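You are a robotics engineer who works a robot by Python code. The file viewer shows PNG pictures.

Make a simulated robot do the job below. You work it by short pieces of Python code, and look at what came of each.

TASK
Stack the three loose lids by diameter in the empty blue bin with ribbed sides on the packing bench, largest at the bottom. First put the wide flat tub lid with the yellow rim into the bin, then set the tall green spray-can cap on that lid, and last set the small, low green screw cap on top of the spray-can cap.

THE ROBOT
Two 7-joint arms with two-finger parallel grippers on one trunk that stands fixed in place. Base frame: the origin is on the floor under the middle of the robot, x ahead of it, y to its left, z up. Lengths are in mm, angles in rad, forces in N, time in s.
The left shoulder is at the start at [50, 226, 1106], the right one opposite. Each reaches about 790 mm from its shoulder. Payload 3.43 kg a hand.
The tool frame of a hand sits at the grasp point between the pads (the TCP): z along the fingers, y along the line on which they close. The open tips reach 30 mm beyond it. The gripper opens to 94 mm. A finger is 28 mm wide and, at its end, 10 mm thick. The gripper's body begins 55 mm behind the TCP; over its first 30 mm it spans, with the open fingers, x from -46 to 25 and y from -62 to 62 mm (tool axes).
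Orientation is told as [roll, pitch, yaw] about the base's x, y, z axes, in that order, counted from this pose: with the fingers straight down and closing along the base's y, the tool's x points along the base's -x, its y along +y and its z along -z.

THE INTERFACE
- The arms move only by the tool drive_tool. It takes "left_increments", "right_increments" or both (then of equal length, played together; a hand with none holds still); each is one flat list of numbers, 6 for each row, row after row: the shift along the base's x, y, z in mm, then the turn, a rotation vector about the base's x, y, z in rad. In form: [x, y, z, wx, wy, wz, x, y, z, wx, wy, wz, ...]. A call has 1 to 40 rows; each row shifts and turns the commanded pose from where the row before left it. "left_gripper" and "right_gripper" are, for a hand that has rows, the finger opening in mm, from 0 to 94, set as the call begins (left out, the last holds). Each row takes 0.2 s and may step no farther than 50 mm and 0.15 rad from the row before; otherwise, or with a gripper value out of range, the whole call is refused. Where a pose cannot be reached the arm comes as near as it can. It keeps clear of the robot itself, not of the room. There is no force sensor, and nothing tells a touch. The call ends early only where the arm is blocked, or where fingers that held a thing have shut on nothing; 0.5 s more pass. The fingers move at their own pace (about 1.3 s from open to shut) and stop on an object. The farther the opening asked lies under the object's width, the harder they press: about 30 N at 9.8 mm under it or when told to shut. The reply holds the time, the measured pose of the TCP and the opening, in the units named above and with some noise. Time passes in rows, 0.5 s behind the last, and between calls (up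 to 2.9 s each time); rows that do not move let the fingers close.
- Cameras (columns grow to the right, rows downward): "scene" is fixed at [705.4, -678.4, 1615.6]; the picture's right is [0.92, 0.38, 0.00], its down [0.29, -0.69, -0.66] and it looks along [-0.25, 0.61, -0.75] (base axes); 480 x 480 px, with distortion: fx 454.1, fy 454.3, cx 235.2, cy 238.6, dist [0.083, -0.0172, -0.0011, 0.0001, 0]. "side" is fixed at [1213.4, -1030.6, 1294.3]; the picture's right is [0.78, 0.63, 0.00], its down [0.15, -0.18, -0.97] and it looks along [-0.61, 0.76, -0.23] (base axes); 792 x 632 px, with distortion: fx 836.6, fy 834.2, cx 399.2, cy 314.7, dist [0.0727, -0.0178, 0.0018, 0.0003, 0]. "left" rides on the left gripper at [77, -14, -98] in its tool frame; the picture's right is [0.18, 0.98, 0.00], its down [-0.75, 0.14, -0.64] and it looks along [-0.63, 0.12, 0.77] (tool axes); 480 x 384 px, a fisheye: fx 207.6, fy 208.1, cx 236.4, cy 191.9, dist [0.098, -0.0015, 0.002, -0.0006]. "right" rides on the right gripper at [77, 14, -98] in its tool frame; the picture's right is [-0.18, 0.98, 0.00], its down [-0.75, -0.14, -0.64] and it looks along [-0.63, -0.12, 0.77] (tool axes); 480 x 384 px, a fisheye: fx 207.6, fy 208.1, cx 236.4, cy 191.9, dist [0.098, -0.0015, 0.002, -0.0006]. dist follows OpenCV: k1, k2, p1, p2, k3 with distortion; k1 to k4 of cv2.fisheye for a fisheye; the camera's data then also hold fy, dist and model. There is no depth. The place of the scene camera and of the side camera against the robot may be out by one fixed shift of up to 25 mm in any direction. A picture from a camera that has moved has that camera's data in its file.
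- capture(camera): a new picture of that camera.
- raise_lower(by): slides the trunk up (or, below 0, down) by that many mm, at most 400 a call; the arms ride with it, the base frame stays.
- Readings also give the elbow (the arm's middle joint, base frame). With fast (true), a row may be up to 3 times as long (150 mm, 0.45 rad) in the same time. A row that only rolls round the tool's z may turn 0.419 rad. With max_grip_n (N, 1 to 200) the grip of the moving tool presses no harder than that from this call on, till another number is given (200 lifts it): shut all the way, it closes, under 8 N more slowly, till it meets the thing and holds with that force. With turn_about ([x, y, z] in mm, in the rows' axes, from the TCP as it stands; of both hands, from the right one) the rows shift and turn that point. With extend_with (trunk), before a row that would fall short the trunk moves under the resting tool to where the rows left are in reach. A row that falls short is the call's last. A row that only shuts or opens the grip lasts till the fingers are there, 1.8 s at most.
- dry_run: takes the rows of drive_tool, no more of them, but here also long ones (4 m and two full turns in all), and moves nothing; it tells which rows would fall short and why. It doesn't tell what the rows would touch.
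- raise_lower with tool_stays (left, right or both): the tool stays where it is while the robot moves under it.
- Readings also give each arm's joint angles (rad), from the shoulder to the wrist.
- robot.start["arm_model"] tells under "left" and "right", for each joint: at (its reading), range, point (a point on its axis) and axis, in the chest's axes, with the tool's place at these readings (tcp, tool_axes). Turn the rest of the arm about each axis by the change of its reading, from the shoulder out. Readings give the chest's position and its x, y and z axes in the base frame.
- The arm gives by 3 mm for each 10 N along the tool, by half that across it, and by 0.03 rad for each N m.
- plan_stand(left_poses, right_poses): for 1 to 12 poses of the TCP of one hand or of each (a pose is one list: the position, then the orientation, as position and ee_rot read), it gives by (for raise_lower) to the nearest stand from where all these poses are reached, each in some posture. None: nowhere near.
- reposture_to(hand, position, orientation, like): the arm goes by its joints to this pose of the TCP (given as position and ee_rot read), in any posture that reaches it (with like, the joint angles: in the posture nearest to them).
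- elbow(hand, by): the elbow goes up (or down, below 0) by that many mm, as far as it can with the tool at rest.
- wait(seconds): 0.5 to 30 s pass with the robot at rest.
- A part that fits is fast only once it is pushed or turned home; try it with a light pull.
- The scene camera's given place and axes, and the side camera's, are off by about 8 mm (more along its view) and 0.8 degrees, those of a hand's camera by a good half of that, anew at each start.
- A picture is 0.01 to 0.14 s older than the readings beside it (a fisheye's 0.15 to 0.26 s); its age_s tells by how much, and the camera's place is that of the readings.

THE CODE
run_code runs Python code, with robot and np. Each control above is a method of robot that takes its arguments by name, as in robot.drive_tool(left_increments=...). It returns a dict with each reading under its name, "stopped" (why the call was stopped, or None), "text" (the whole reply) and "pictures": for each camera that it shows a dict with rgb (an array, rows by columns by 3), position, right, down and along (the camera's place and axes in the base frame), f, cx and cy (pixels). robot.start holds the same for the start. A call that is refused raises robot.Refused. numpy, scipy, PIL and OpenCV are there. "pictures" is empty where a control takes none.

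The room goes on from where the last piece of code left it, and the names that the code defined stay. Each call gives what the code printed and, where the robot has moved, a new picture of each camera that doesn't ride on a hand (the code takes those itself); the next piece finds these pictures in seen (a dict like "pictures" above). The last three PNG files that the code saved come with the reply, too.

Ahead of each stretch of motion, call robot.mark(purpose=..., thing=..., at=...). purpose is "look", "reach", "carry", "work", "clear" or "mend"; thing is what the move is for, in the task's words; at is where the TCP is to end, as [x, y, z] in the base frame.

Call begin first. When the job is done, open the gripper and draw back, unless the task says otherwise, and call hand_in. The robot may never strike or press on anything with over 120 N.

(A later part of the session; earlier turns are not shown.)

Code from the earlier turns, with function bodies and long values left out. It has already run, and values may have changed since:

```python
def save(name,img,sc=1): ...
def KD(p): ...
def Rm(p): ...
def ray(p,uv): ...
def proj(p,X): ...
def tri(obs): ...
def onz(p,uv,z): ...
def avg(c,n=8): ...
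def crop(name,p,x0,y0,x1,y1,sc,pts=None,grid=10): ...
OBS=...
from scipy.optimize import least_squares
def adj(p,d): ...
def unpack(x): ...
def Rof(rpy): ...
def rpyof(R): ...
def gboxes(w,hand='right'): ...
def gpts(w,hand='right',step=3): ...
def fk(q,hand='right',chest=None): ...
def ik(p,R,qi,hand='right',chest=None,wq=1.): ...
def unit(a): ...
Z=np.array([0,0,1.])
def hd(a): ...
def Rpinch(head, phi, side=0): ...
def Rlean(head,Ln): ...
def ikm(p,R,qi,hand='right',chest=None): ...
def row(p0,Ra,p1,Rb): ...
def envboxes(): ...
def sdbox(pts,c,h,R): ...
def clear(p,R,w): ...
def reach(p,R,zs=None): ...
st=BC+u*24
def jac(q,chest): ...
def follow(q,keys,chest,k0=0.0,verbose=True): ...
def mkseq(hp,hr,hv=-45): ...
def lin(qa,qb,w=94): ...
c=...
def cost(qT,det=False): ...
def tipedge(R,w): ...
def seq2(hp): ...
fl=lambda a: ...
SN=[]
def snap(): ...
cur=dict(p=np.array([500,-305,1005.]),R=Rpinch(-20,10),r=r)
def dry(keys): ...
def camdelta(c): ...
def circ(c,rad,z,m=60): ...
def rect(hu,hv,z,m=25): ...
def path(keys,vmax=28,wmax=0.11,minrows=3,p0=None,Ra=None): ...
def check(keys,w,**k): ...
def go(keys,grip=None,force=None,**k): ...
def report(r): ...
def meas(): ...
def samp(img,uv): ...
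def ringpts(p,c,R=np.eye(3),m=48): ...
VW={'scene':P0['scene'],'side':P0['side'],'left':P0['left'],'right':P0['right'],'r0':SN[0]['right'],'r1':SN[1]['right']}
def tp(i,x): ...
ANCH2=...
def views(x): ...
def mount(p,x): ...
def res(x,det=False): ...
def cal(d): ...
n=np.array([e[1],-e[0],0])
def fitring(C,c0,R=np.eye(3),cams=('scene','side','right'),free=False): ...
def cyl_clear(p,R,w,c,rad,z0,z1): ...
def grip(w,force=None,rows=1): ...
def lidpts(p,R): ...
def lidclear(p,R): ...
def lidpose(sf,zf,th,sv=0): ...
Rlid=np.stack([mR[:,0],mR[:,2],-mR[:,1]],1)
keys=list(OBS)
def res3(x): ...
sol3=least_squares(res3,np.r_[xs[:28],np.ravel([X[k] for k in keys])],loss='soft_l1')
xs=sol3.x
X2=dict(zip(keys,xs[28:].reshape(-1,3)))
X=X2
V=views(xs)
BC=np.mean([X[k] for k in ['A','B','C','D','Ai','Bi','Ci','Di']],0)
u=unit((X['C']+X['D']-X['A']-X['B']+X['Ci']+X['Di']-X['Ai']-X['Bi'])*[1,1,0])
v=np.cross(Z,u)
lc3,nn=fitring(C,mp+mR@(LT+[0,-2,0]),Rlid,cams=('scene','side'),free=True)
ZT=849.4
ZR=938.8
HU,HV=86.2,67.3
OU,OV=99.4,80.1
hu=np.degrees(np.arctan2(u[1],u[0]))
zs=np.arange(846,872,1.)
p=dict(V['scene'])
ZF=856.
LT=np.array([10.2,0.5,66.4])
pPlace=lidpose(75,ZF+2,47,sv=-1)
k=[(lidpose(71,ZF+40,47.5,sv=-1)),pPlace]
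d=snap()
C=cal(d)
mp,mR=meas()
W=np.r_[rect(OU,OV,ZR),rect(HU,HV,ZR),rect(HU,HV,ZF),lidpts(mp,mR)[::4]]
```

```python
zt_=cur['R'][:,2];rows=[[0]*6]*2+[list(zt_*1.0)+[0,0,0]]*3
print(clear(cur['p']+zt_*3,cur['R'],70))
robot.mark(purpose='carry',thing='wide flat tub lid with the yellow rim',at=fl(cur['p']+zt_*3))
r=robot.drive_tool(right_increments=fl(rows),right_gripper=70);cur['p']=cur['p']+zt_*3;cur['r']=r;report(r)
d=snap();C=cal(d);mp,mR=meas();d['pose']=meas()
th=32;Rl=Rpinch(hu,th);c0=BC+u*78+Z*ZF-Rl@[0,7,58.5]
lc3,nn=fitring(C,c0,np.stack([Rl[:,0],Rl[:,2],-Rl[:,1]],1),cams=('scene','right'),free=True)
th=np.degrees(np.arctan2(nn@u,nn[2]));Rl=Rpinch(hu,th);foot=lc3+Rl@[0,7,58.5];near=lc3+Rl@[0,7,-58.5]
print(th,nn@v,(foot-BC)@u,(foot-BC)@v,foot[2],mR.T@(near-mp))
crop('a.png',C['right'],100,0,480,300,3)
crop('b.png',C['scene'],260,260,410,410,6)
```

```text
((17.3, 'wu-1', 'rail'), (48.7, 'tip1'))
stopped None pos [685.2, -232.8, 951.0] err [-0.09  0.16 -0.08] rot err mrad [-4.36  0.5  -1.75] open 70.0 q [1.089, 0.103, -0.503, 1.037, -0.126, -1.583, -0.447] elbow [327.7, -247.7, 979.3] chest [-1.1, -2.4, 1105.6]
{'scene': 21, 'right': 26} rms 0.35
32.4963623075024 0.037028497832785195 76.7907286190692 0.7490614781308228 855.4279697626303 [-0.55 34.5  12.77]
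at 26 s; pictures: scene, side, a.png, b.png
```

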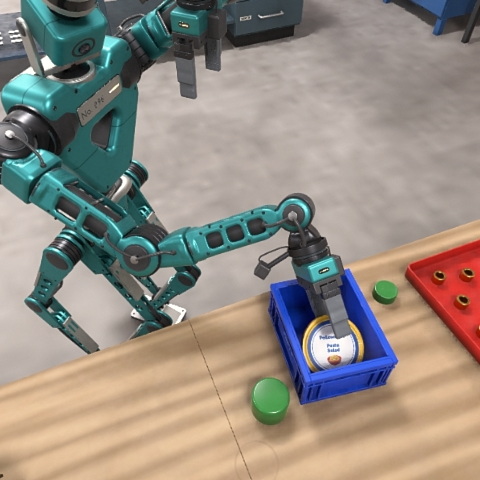

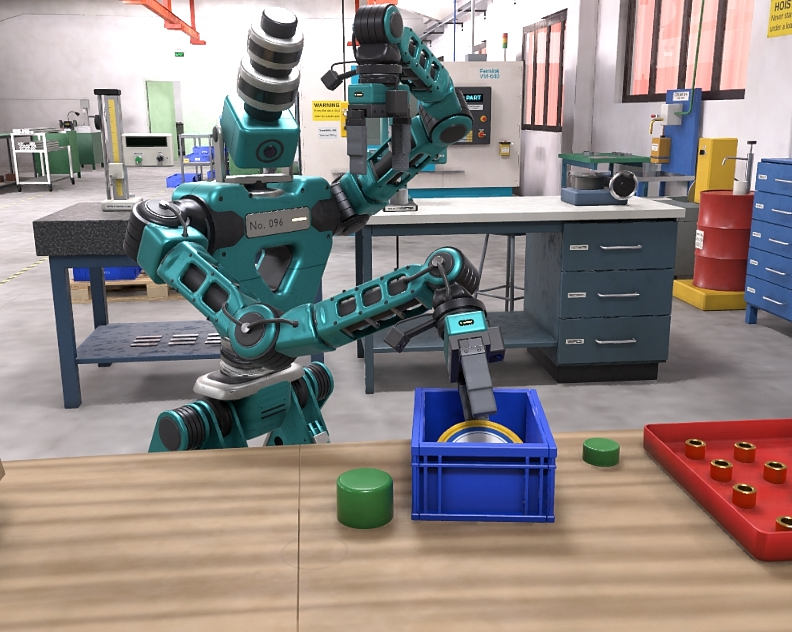

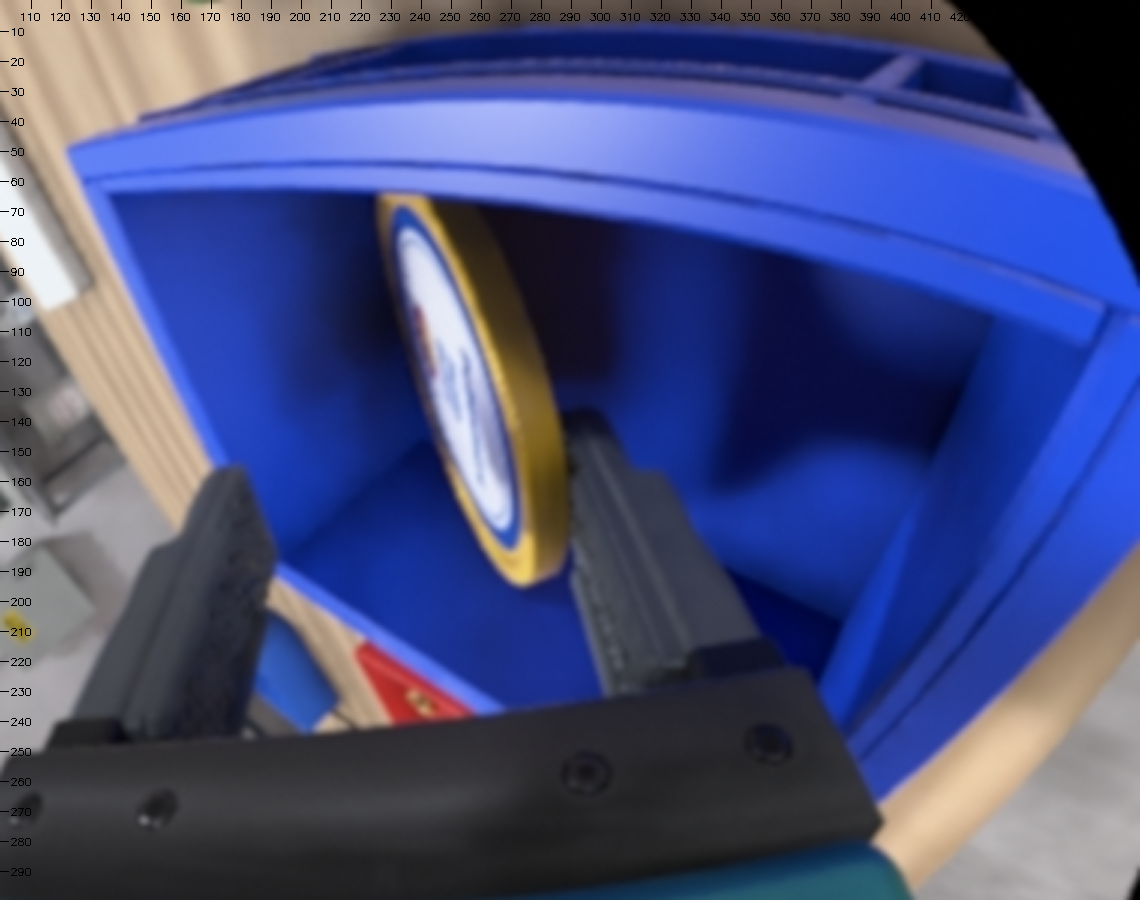

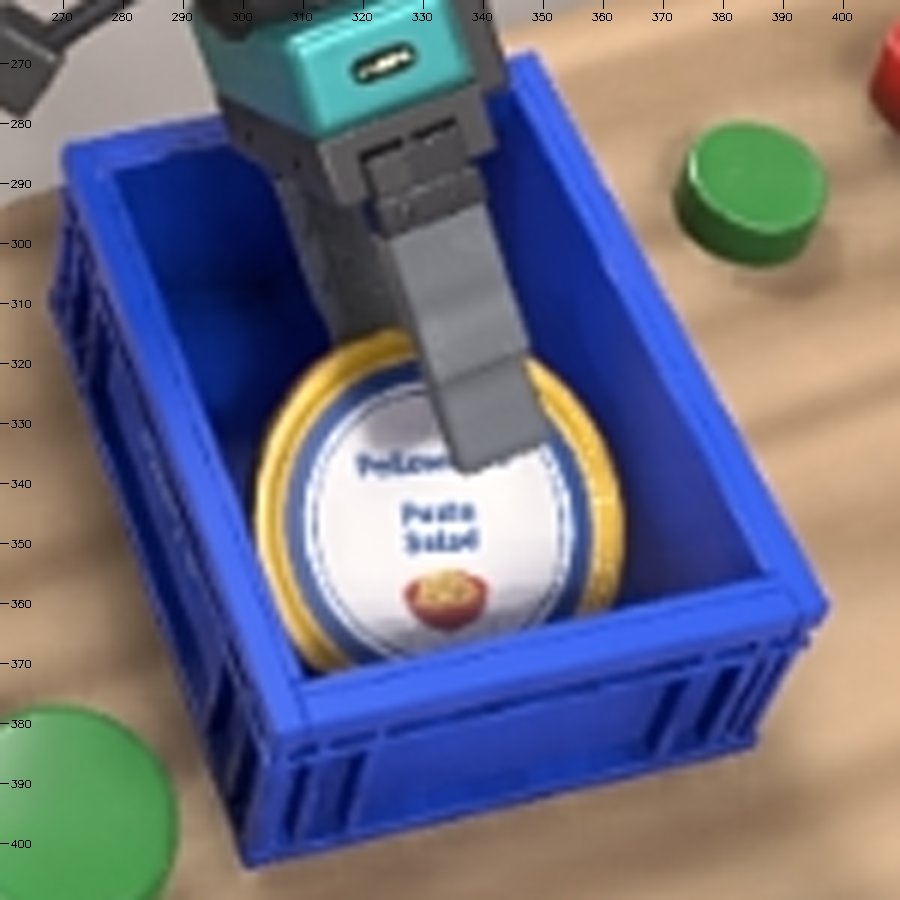

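```python
ZF=855.5;F=BC+u*77+v*0+Z*ZF
def lowpose(th,ph,zc,side=10,back=0):
    R=Rpinch(hu,ph,side);N=F+117*(-u*np.cos(np.radians(th))+Z*np.sin(np.radians(th)))-u*back+v*(-1)
    return N-R@[0,35,zc],R
print(lowpose(32.5,47,12.8)[0],cur['p'])
kl=[lowpose(26,58,12.8),lowpose(19,68,13),lowpose(12,75,14,11),lowpose(7,77,23,12),lowpose(4.2,78,29,12,4)]
for p,R in path(kl,vmax=7,wmax=.06)[0]:
    c_=clear(p,R,70);print(c_[0],round(c_[1][0]+ZT-ZF,1),reach(p,R,1105.5),round((p+R@[0,35,30]-BC)@u,1))
check(kl,70,vmax=7,wmax=.06)
```

```text
[ 684.53 -234.04  951.45] [ 685.29 -232.96  951.08]
(17.3, 'wu-1', 'rail') 41.8 (541.1, 1089) -11.2
(17.4, 'wu-1', 'rail') 39.5 (543.4, 1091) -12.9
(17.4, 'wu-1', 'rail') 35.7 (547.4, 1093) -15.6
(17.2, 'wu-1', 'rail') 31.8 (551.7, 1094) -18.5
(16.9, 'wu-1', 'rail') 27.6 (556.6, 1095) -21.4
(16.5, 'wu-1', 'rail') 23.1 (561.9, 1094) -24.3
(16.0, 'wu-1', 'rail') 18.3 (567.3, 1092) -27.1
(15.5, 'wu-1', 'rail') 12.5 (572.3, 1088) -29.5
(15.5, 'wu-1', 'rail') 6.8 (575.9, 1084) -32.1
(14.5, 'wu-1', 'rail') 3.8 (574.5, 1081) -37.3
(11.4, 'wu-1', 'rail') 3.9 (572.7, 1081) -41.7
(10.0, 'wu-1', 'rail') 4.0 (572.1, 1081) -43.5
12 rows; bin (10.0, 'wu-1', 'rail') bench (9.9, 'tip1') every row is in reach
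at 26 s; pictures: scene, side
```

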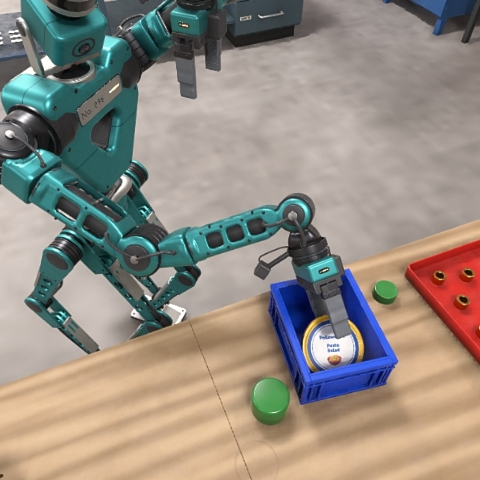

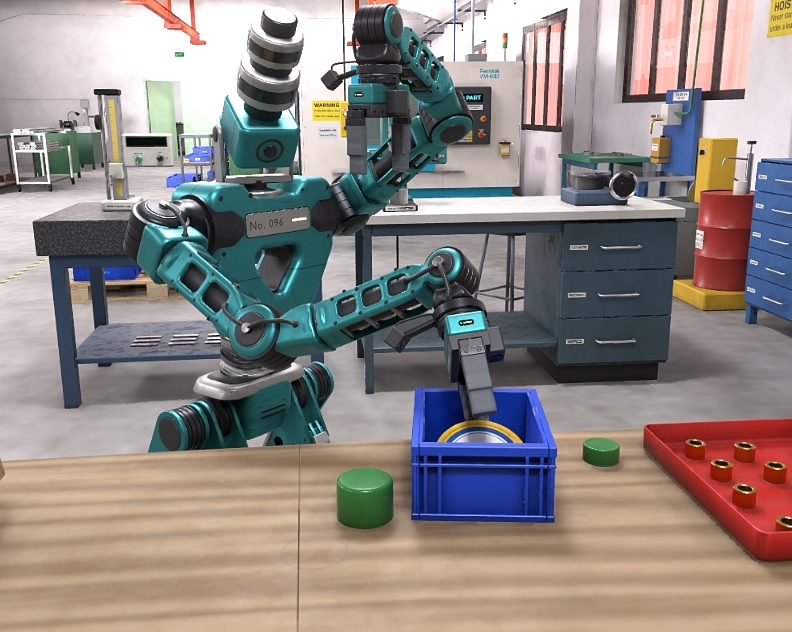

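```python
robot.mark(purpose='carry',thing='wide flat tub lid with the yellow rim',at=fl(kl[-1][0]))
r=go(kl,vmax=6,wmax=.055)
d=snap();C=cal(d);mp,mR=meas();d['pose']=meas()
lc4,nn=fitring(C,BC+u*19+Z*(ZF+7),cams=('scene','right'),free=True)
print(lc4,nn,(lc4-BC)@u,(lc4-BC)@v,(mp+mR@[0,35,30]-BC)@u)
crop('a.png',C['right'],100,0,480,300,3)
crop('b.png',C['scene'],260,260,410,410,6)
```

```text
stopped None pos [676.8, -228.4, 900.0] err [ 1.65 -0.71  0.91] rot err mrad [-0.29 -4.35  2.5 ] open 70.0 q [1.168, 0.08, -0.236, 0.754, 0.192, -1.607, -0.564] elbow [336.9, -243.1, 1005.4] chest [-1.1, -2.4, 1105.6]
{'scene': 13, 'right': 14} rms 0.31
[ 703.83 -252.61  858.41] [-0.05 -0.03  1.  ] 21.706247402822633 1.3636637025531344 -41.8461917333987
at 29 s; pictures: scene, side, a.png, b.png
```

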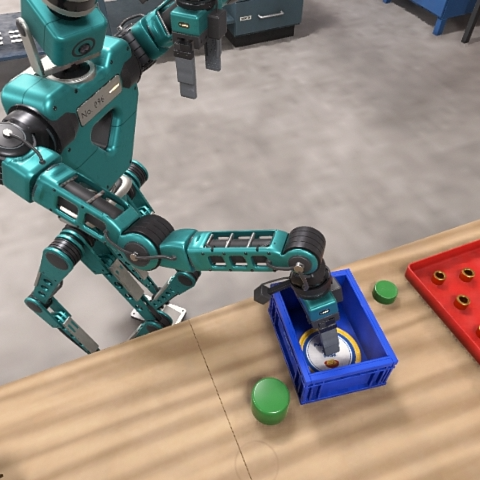

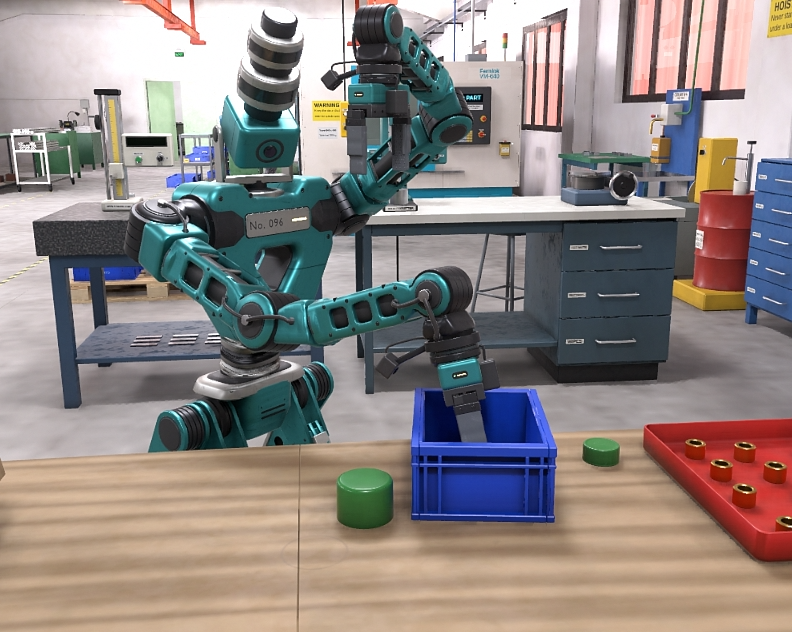

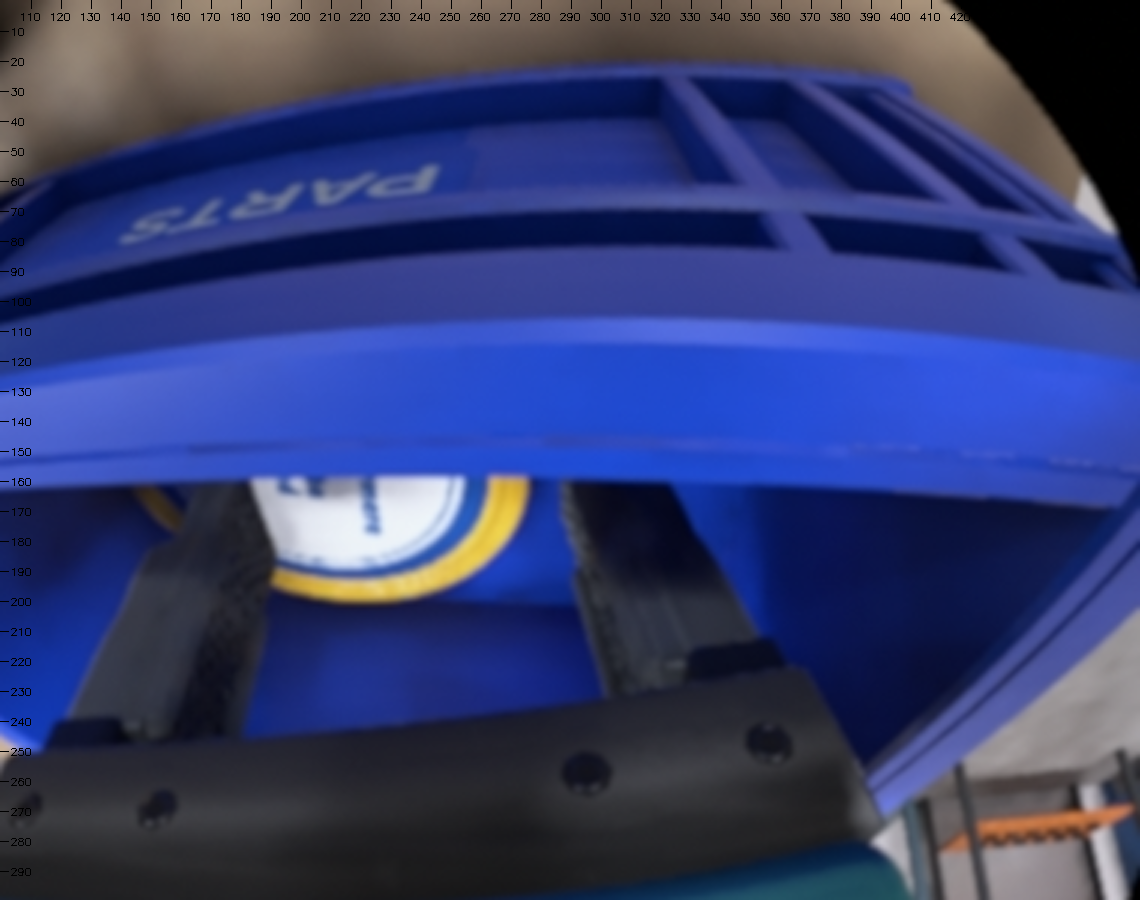

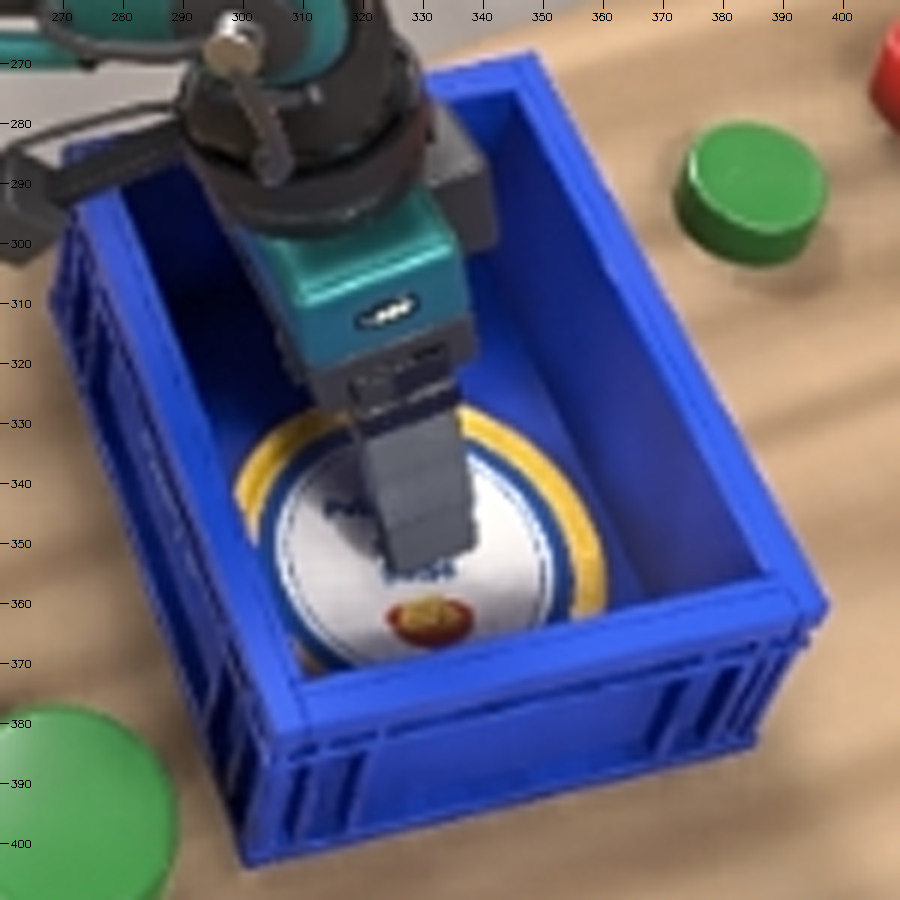

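```python
sp=X['spray'].copy();sm=X['small'].copy()
RS=Rlean(30,25);gS=np.array([sp[0],sp[1],ZT+26]);pS=gS-RS[:,2]*15
k1=[(cur['p']+Z*35-u*1,cur['R']),(np.array([672,-243,1000.]),Rpinch(hu,82,17))]
check(k1,70,vmax=22)
robot.mark(purpose='clear',thing='wide flat tub lid with the yellow rim',at=fl(k1[-1][0]))
r=go(k1,vmax=22)
k2=[(np.array([635,-325,1003.]),Rlean(30,23)),(pS-RS[:,2]*52,RS)]
check(k2,88,vmax=24)
assert min(clear(p,R,88)[0][0] for p,R in path(k2,vmax=10)[0])>10
robot.mark(purpose='reach',thing='tall green spray-can cap',at=fl(pS))
r=go(k2,grip=88,vmax=24)
d=snap();C=cal(d);mp,mR=meas();d['pose']=meas()
for z in (860.5,862.5):
    lc4,nn=fitring(C,BC+u*20+Z*z,cams=('scene',));print(lc4,(lc4-BC)@u,(lc4-BC)@v)
W=np.r_[circ(sp,31.8,ZT),circ(sp,30,891)]
crop('a.png',C['right'],100,0,400,260,4,proj(C['right'],W))
crop('b.png',C['scene'],260,260,410,410,6,proj(C['scene'],circ(lc4,58.5,863)))
```

```text
7 rows; bin (10.9, 'wu-1', 'rail') bench (15.4, 'tip1') every row is in reach
stopped None pos [670.8, -242.4, 1000.8] err [-1.2  0.6  0.8] rot err mrad [-3.14  2.27 -1.55] open 70.0 q [1.321, 0.12, -0.161, 0.784, 0.267, -1.772, -0.602] elbow [346.8, -257.2, 1050.8] chest [-1.1, -2.3, 1105.6]
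11 rows; bin (30.3, 'wv-1', 'tip1') bench (55.5, 'tip-1') every row is in reach
stopped None pos [610.2, -399.8, 936.3] err [0.54 0.33 0.18] rot err mrad [-2.74  1.11 -1.44] open 88.2 q [1.002, 0.408, 0.122, 1.072, 0.464, -1.81, -0.735] elbow [295.0, -350.4, 973.9] chest [-1.1, -2.4, 1105.6]
{'scene': 24} rms 0.09
[ 704.73 -254.38  860.5 ] 23.671356232869478 1.0445156698804505
{'scene': 24} rms 0.12
[ 704.74 -255.69  862.5 ] 24.73088146242703 0.27403307836279106
at 33 s; pictures: scene, side, a.png, b.png
```

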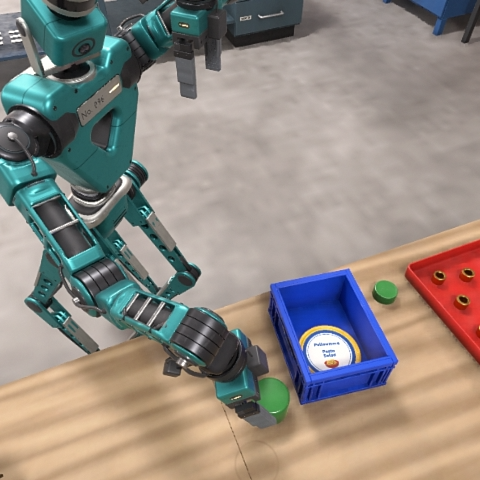

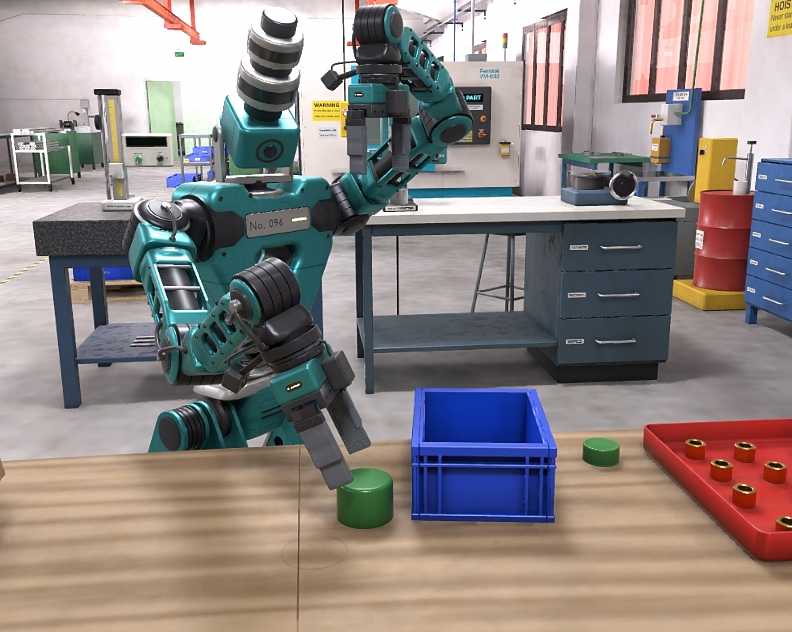

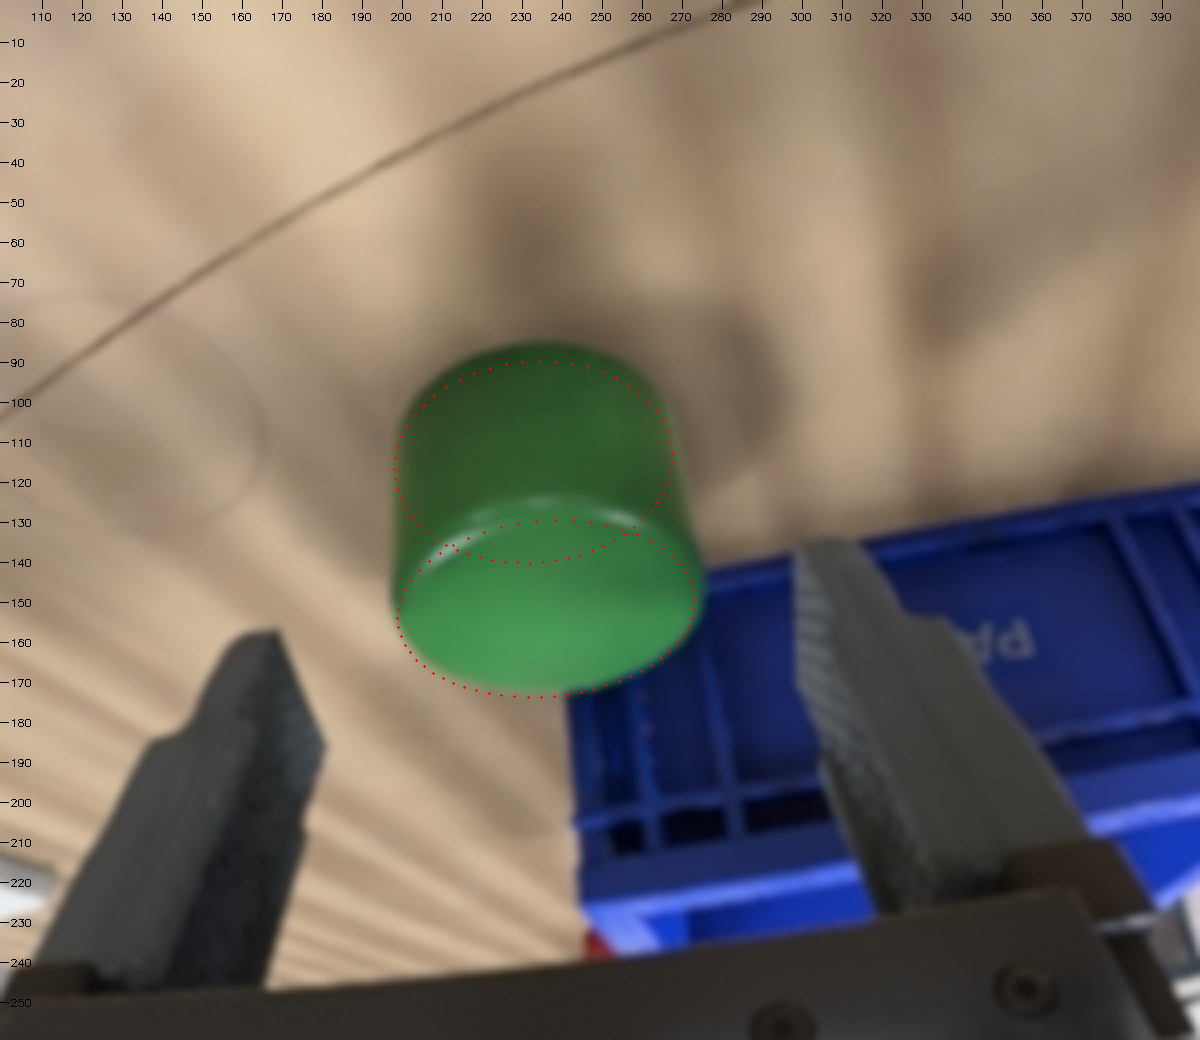

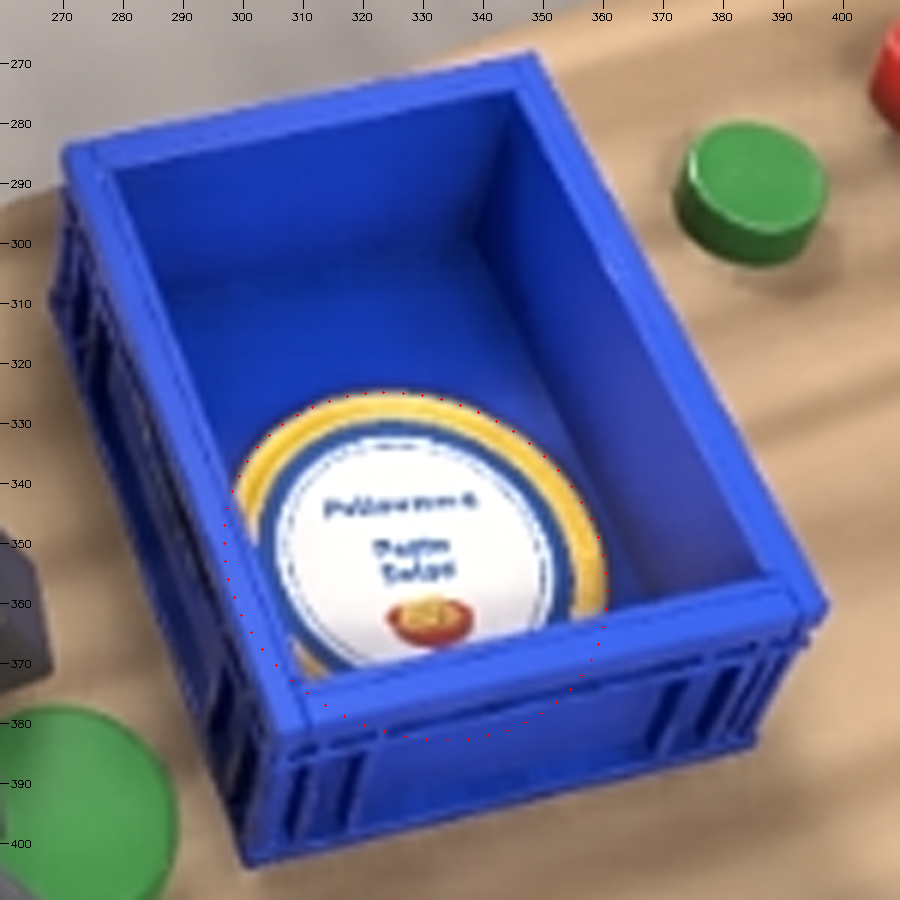

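```python
gS=gS-hd(30)*2;pS=gS-RS[:,2]*15
robot.mark(purpose='reach',thing='tall green spray-can cap',at=fl(pS))
r=go([(pS,RS)],vmax=15)
r=grip(0,12)
zS=r['right_position'][2];wS=r['right_opening']
d=snap();d['pose']=meas();dS=d
assert 58<wS<68
st=np.array([704.5,-254.5,0]);ZL=861.3
RS2=Rlean(34,25);pS2=st+Z*(ZL+26)-RS2[:,2]*15
k=[(pS+Z*50-v*2,RS),(pS+Z*108+[4,10,0],RS),((pS+pS2)/2*[1,1,0]+Z*(pS[2]+120),Rlean(32,25)),(pS2+Z*92,RS2)]
def capclear(p,R,off,rad,hb,ht):
    c=p+R[:,2]*off;Wd=np.r_[circ(c,rad,c[2]-hb),circ(c,rad,c[2]+ht)]
    return round(float(min(sdbox(Wd,c_,h,Rb).min() for _,c_,h,Rb in envboxes())),1)
cc=[capclear(p,R,15,32,26,18) for p,R in path(k,vmax=22)[0]];print(cc,reach(*k[-1],1105.5));check(k,64,vmax=22)
assert min(cc)>14
robot.mark(purpose='carry',thing='tall green spray-can cap',at=fl(pS2))
r=go(k,vmax=22)
d=snap();C=cal(d);mp,mR=meas();d['pose']=meas()
c=mp+mR[:,2]*15
W=np.r_[circ(c,31.8,c[2]-26),circ(c,30,c[2]+16),circ(st,58.5,862),rect(HU,HV,ZR)]
crop('a.png',C['right'],80,0,440,260,3,proj(C['right'],W))
crop('b.png',C['side'],400,320,640,480,5,proj(C['side'],W))
crop('c.png',cal(dS)['right'],80,0,440,260,3)
```

```text
stopped None pos [626.6, -390.1, 889.8] err [-0.36  0.04  0.81] rot err mrad [-2.45  2.43 -1.02] open 88.2 q [0.976, 0.377, 0.103, 0.962, 0.45, -1.672, -0.761] elbow [296.0, -341.3, 965.7] chest [-1.1, -2.5, 1105.6]
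stopped None pos [626.7, -389.9, 890.0] err [-0.26  0.24  1.01] rot err mrad [-3.24  1.98 -1.44] open 68.2 q [0.976, 0.377, 0.103, 0.962, 0.45, -1.672, -0.763] elbow [296.0, -341.3, 965.7] chest [-1.1, -2.4, 1105.6]
Traceback (most recent call last):
  File "code34", line 8, in <module>
    assert 58<wS<68
           ^^^^^^^^
AssertionError
at 36 s; pictures: scene, side
```

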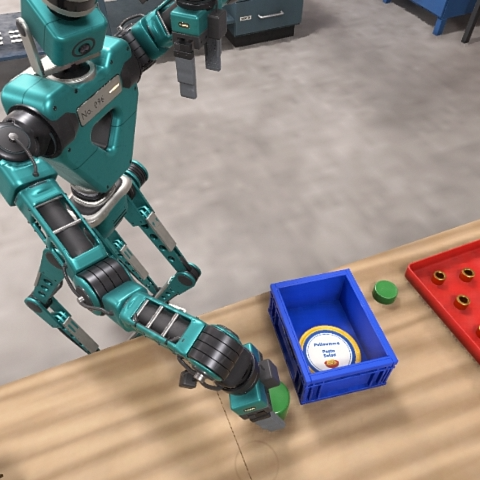

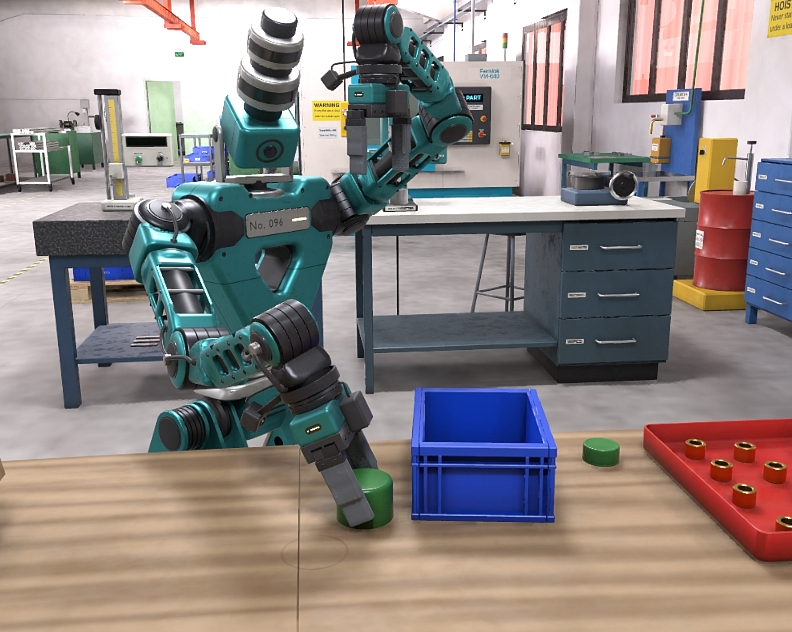

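```python
d=snap();C=cal(d);mp,mR=meas()
g,nm=gpts(68.2,step=3);c=mp+mR[:,2]*15
W=np.r_[g[np.char.startswith(nm,'tip')]@mR.T+mp,circ(c,31.8,ZT),circ(c,30,891)]
crop('a.png',C['right'],130,60,350,250,5,proj(C['right'],W))
crop('b.png',cal(dS)['right'],130,60,350,250,5)
crop('c.png',C['side'],300,440,420,540,8,proj(C['side'],W))
```

```text
at 36 s; pictures: a.png, b.png, c.png
```

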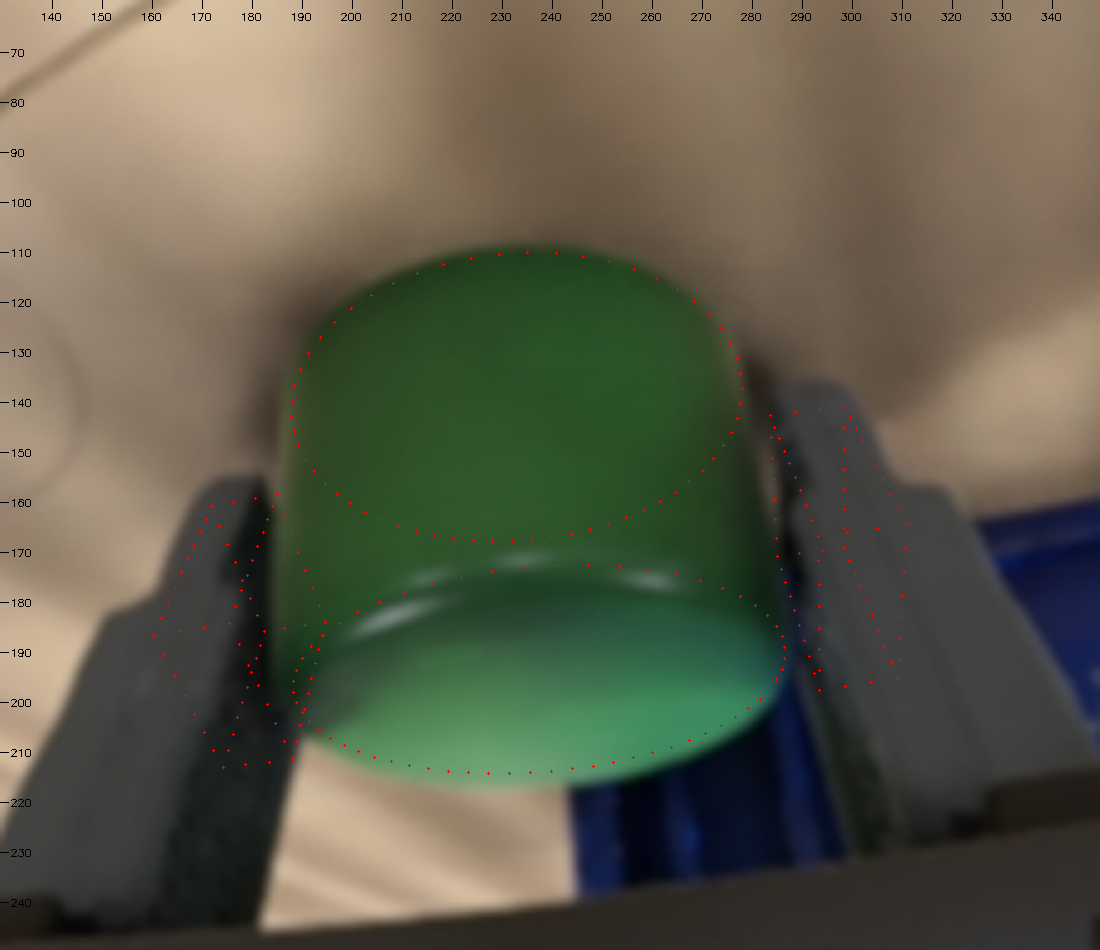

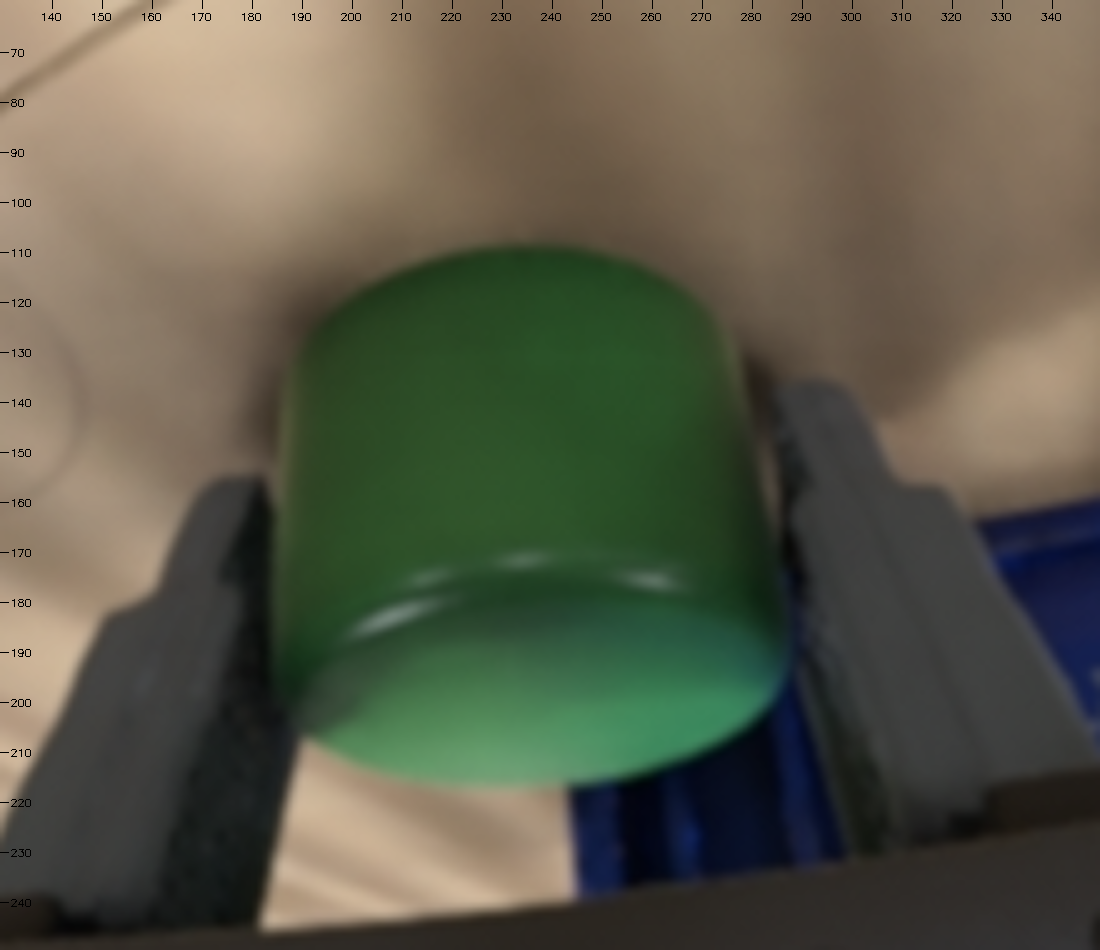

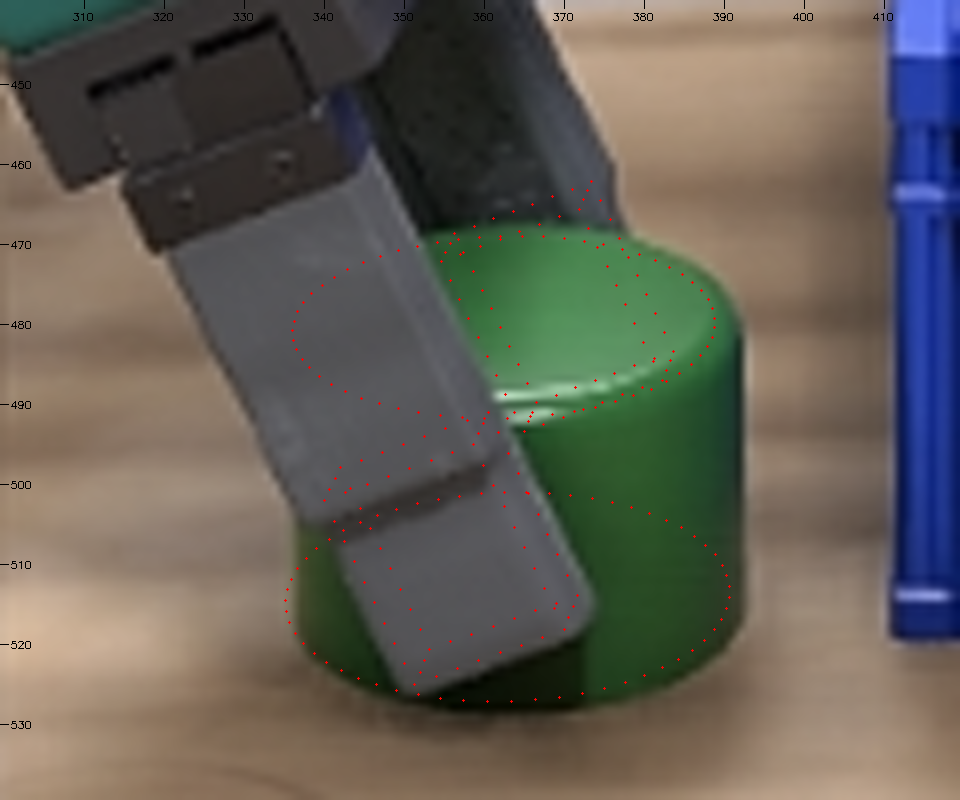

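```python
r=robot.wait(seconds=0.5);cur['r']=r;report(r)
d=snap();crop('b.png',cal(d)['right'],130,60,350,250,5)
```

```text
stopped None pos [626.7, -389.9, 890.0] err [-0.26  0.24  1.01] rot err mrad [-3.24  1.98 -1.44] open 68.2 q [0.976, 0.377, 0.103, 0.962, 0.45, -1.672, -0.763] elbow [296.0, -341.3, 965.7] chest [-1.1, -2.4, 1105.6]
at 37 s; pictures: scene, side, b.png
```

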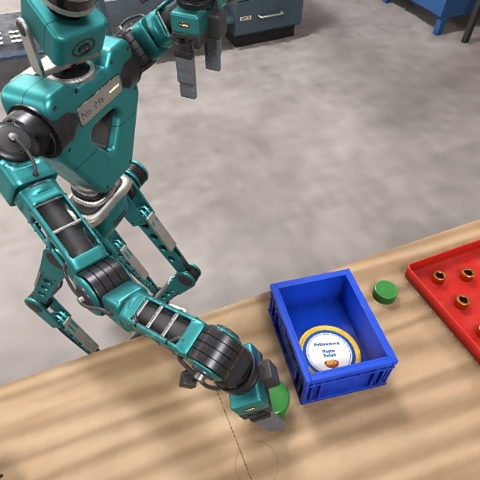

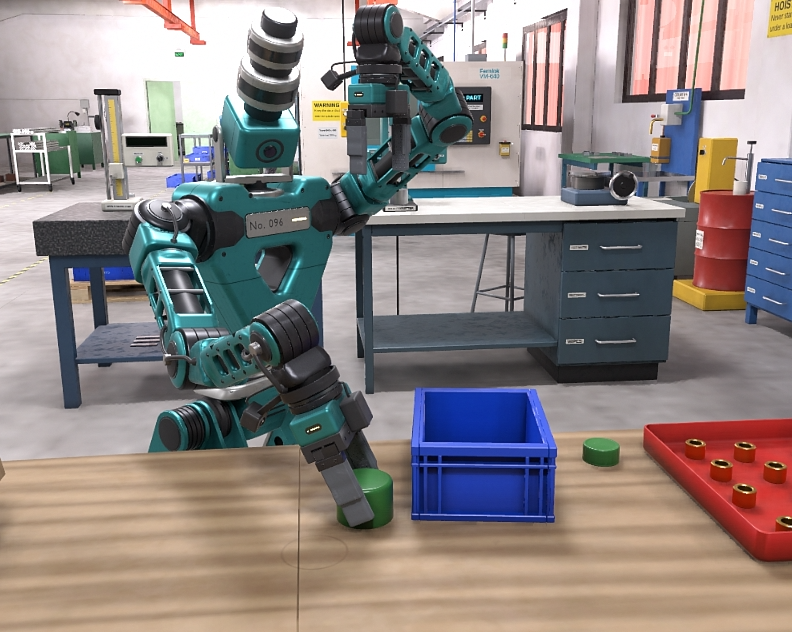

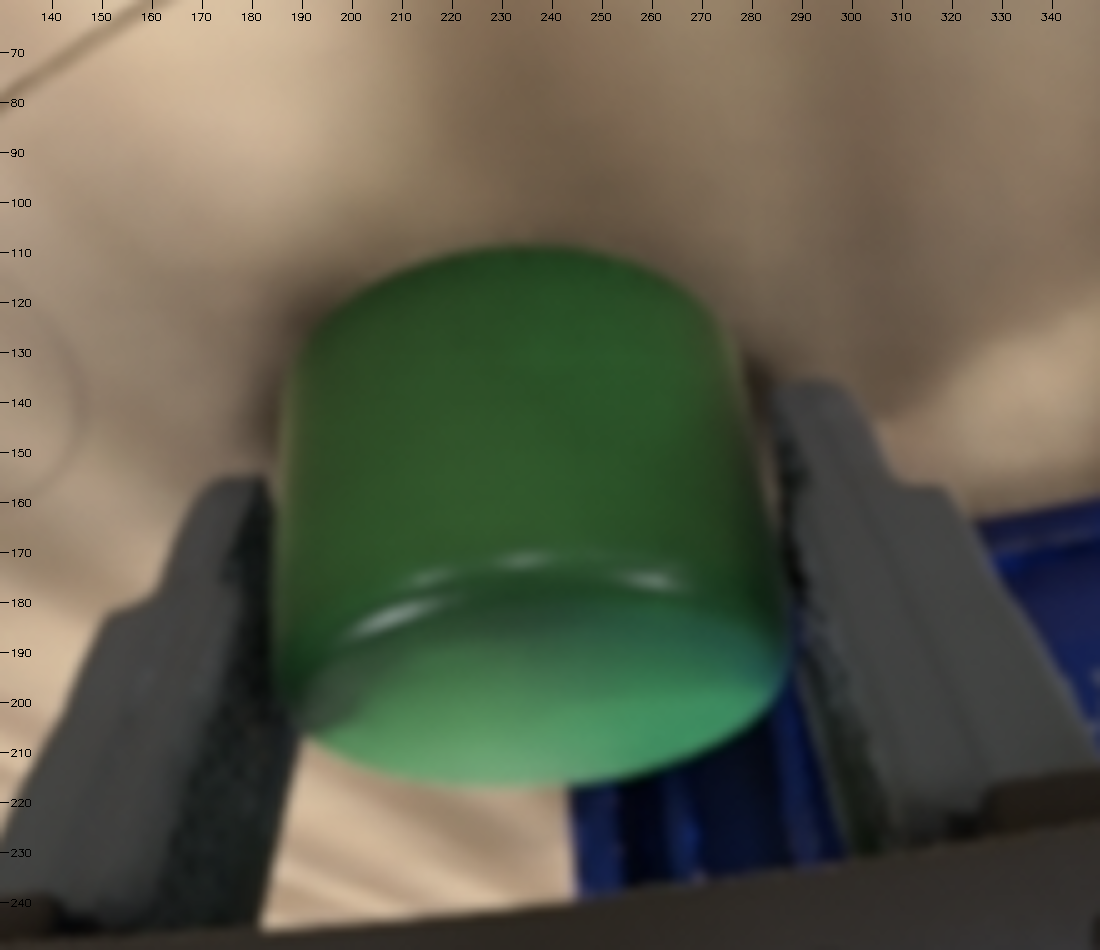

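```python
st=np.array([704.5,-254.5,0]);ZL=861.3
RS2=Rlean(34,25);pS2=st+Z*(ZL+26)-RS2[:,2]*15
k=[(pS+Z*50-v*2,RS),(pS+Z*108+[4,10,0],RS),((pS+pS2)/2*[1,1,0]+Z*(pS[2]+120),Rlean(32,25)),(pS2+Z*92,RS2)]
def capclear(p,R,off,rad,hb,ht):
    c=p+R[:,2]*off;Wd=np.r_[circ(c,rad,c[2]-hb),circ(c,rad,c[2]+ht)]
    return round(float(min(sdbox(Wd,c_,h,Rb).min() for _,c_,h,Rb in envboxes())),1)
cc=[capclear(p,R,15,33,27,18) for p,R in path(k,vmax=22)[0]];print(cc,reach(*k[-1],1105.5));check(k,68,vmax=22)
assert min(cc)>14
robot.mark(purpose='carry',thing='tall green spray-can cap',at=fl(pS2))
r=go(k,vmax=22)
d=snap();C=cal(d);mp,mR=meas();d['pose']=meas()
c=mp+mR[:,2]*15
W=np.r_[circ(c,32,c[2]-27),circ(c,30,c[2]+15),circ(st,58.5,862),rect(HU,HV,ZR)]
crop('a.png',C['right'],80,0,440,260,3,proj(C['right'],W))
crop('b.png',C['side'],400,320,640,480,5,proj(C['side'],W))
```

```text
[23.1, 24.0, 24.5, 24.0, 20.4, 21.7, 22.9, 27.3, 29.5, 28.9, 25.7, 28.2, 31.7, 32.5] (591.6, 1165)
14 rows; bin (28.9, 'wu1', 'tip-1') bench (13.6, 'tip-1') every row is in reach
stopped None pos [699.7, -255.2, 994.0] err [0.46 2.84 1.11] rot err mrad [-0.57 -2.4  -1.26] open 68.2 q [1.442, 0.147, -0.065, 0.466, 0.363, -1.564, -0.654] elbow [352.6, -271.1, 1085.0] chest [-1.1, -2.3, 1105.6]
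at 40 s; pictures: scene, side, a.png, b.png
```

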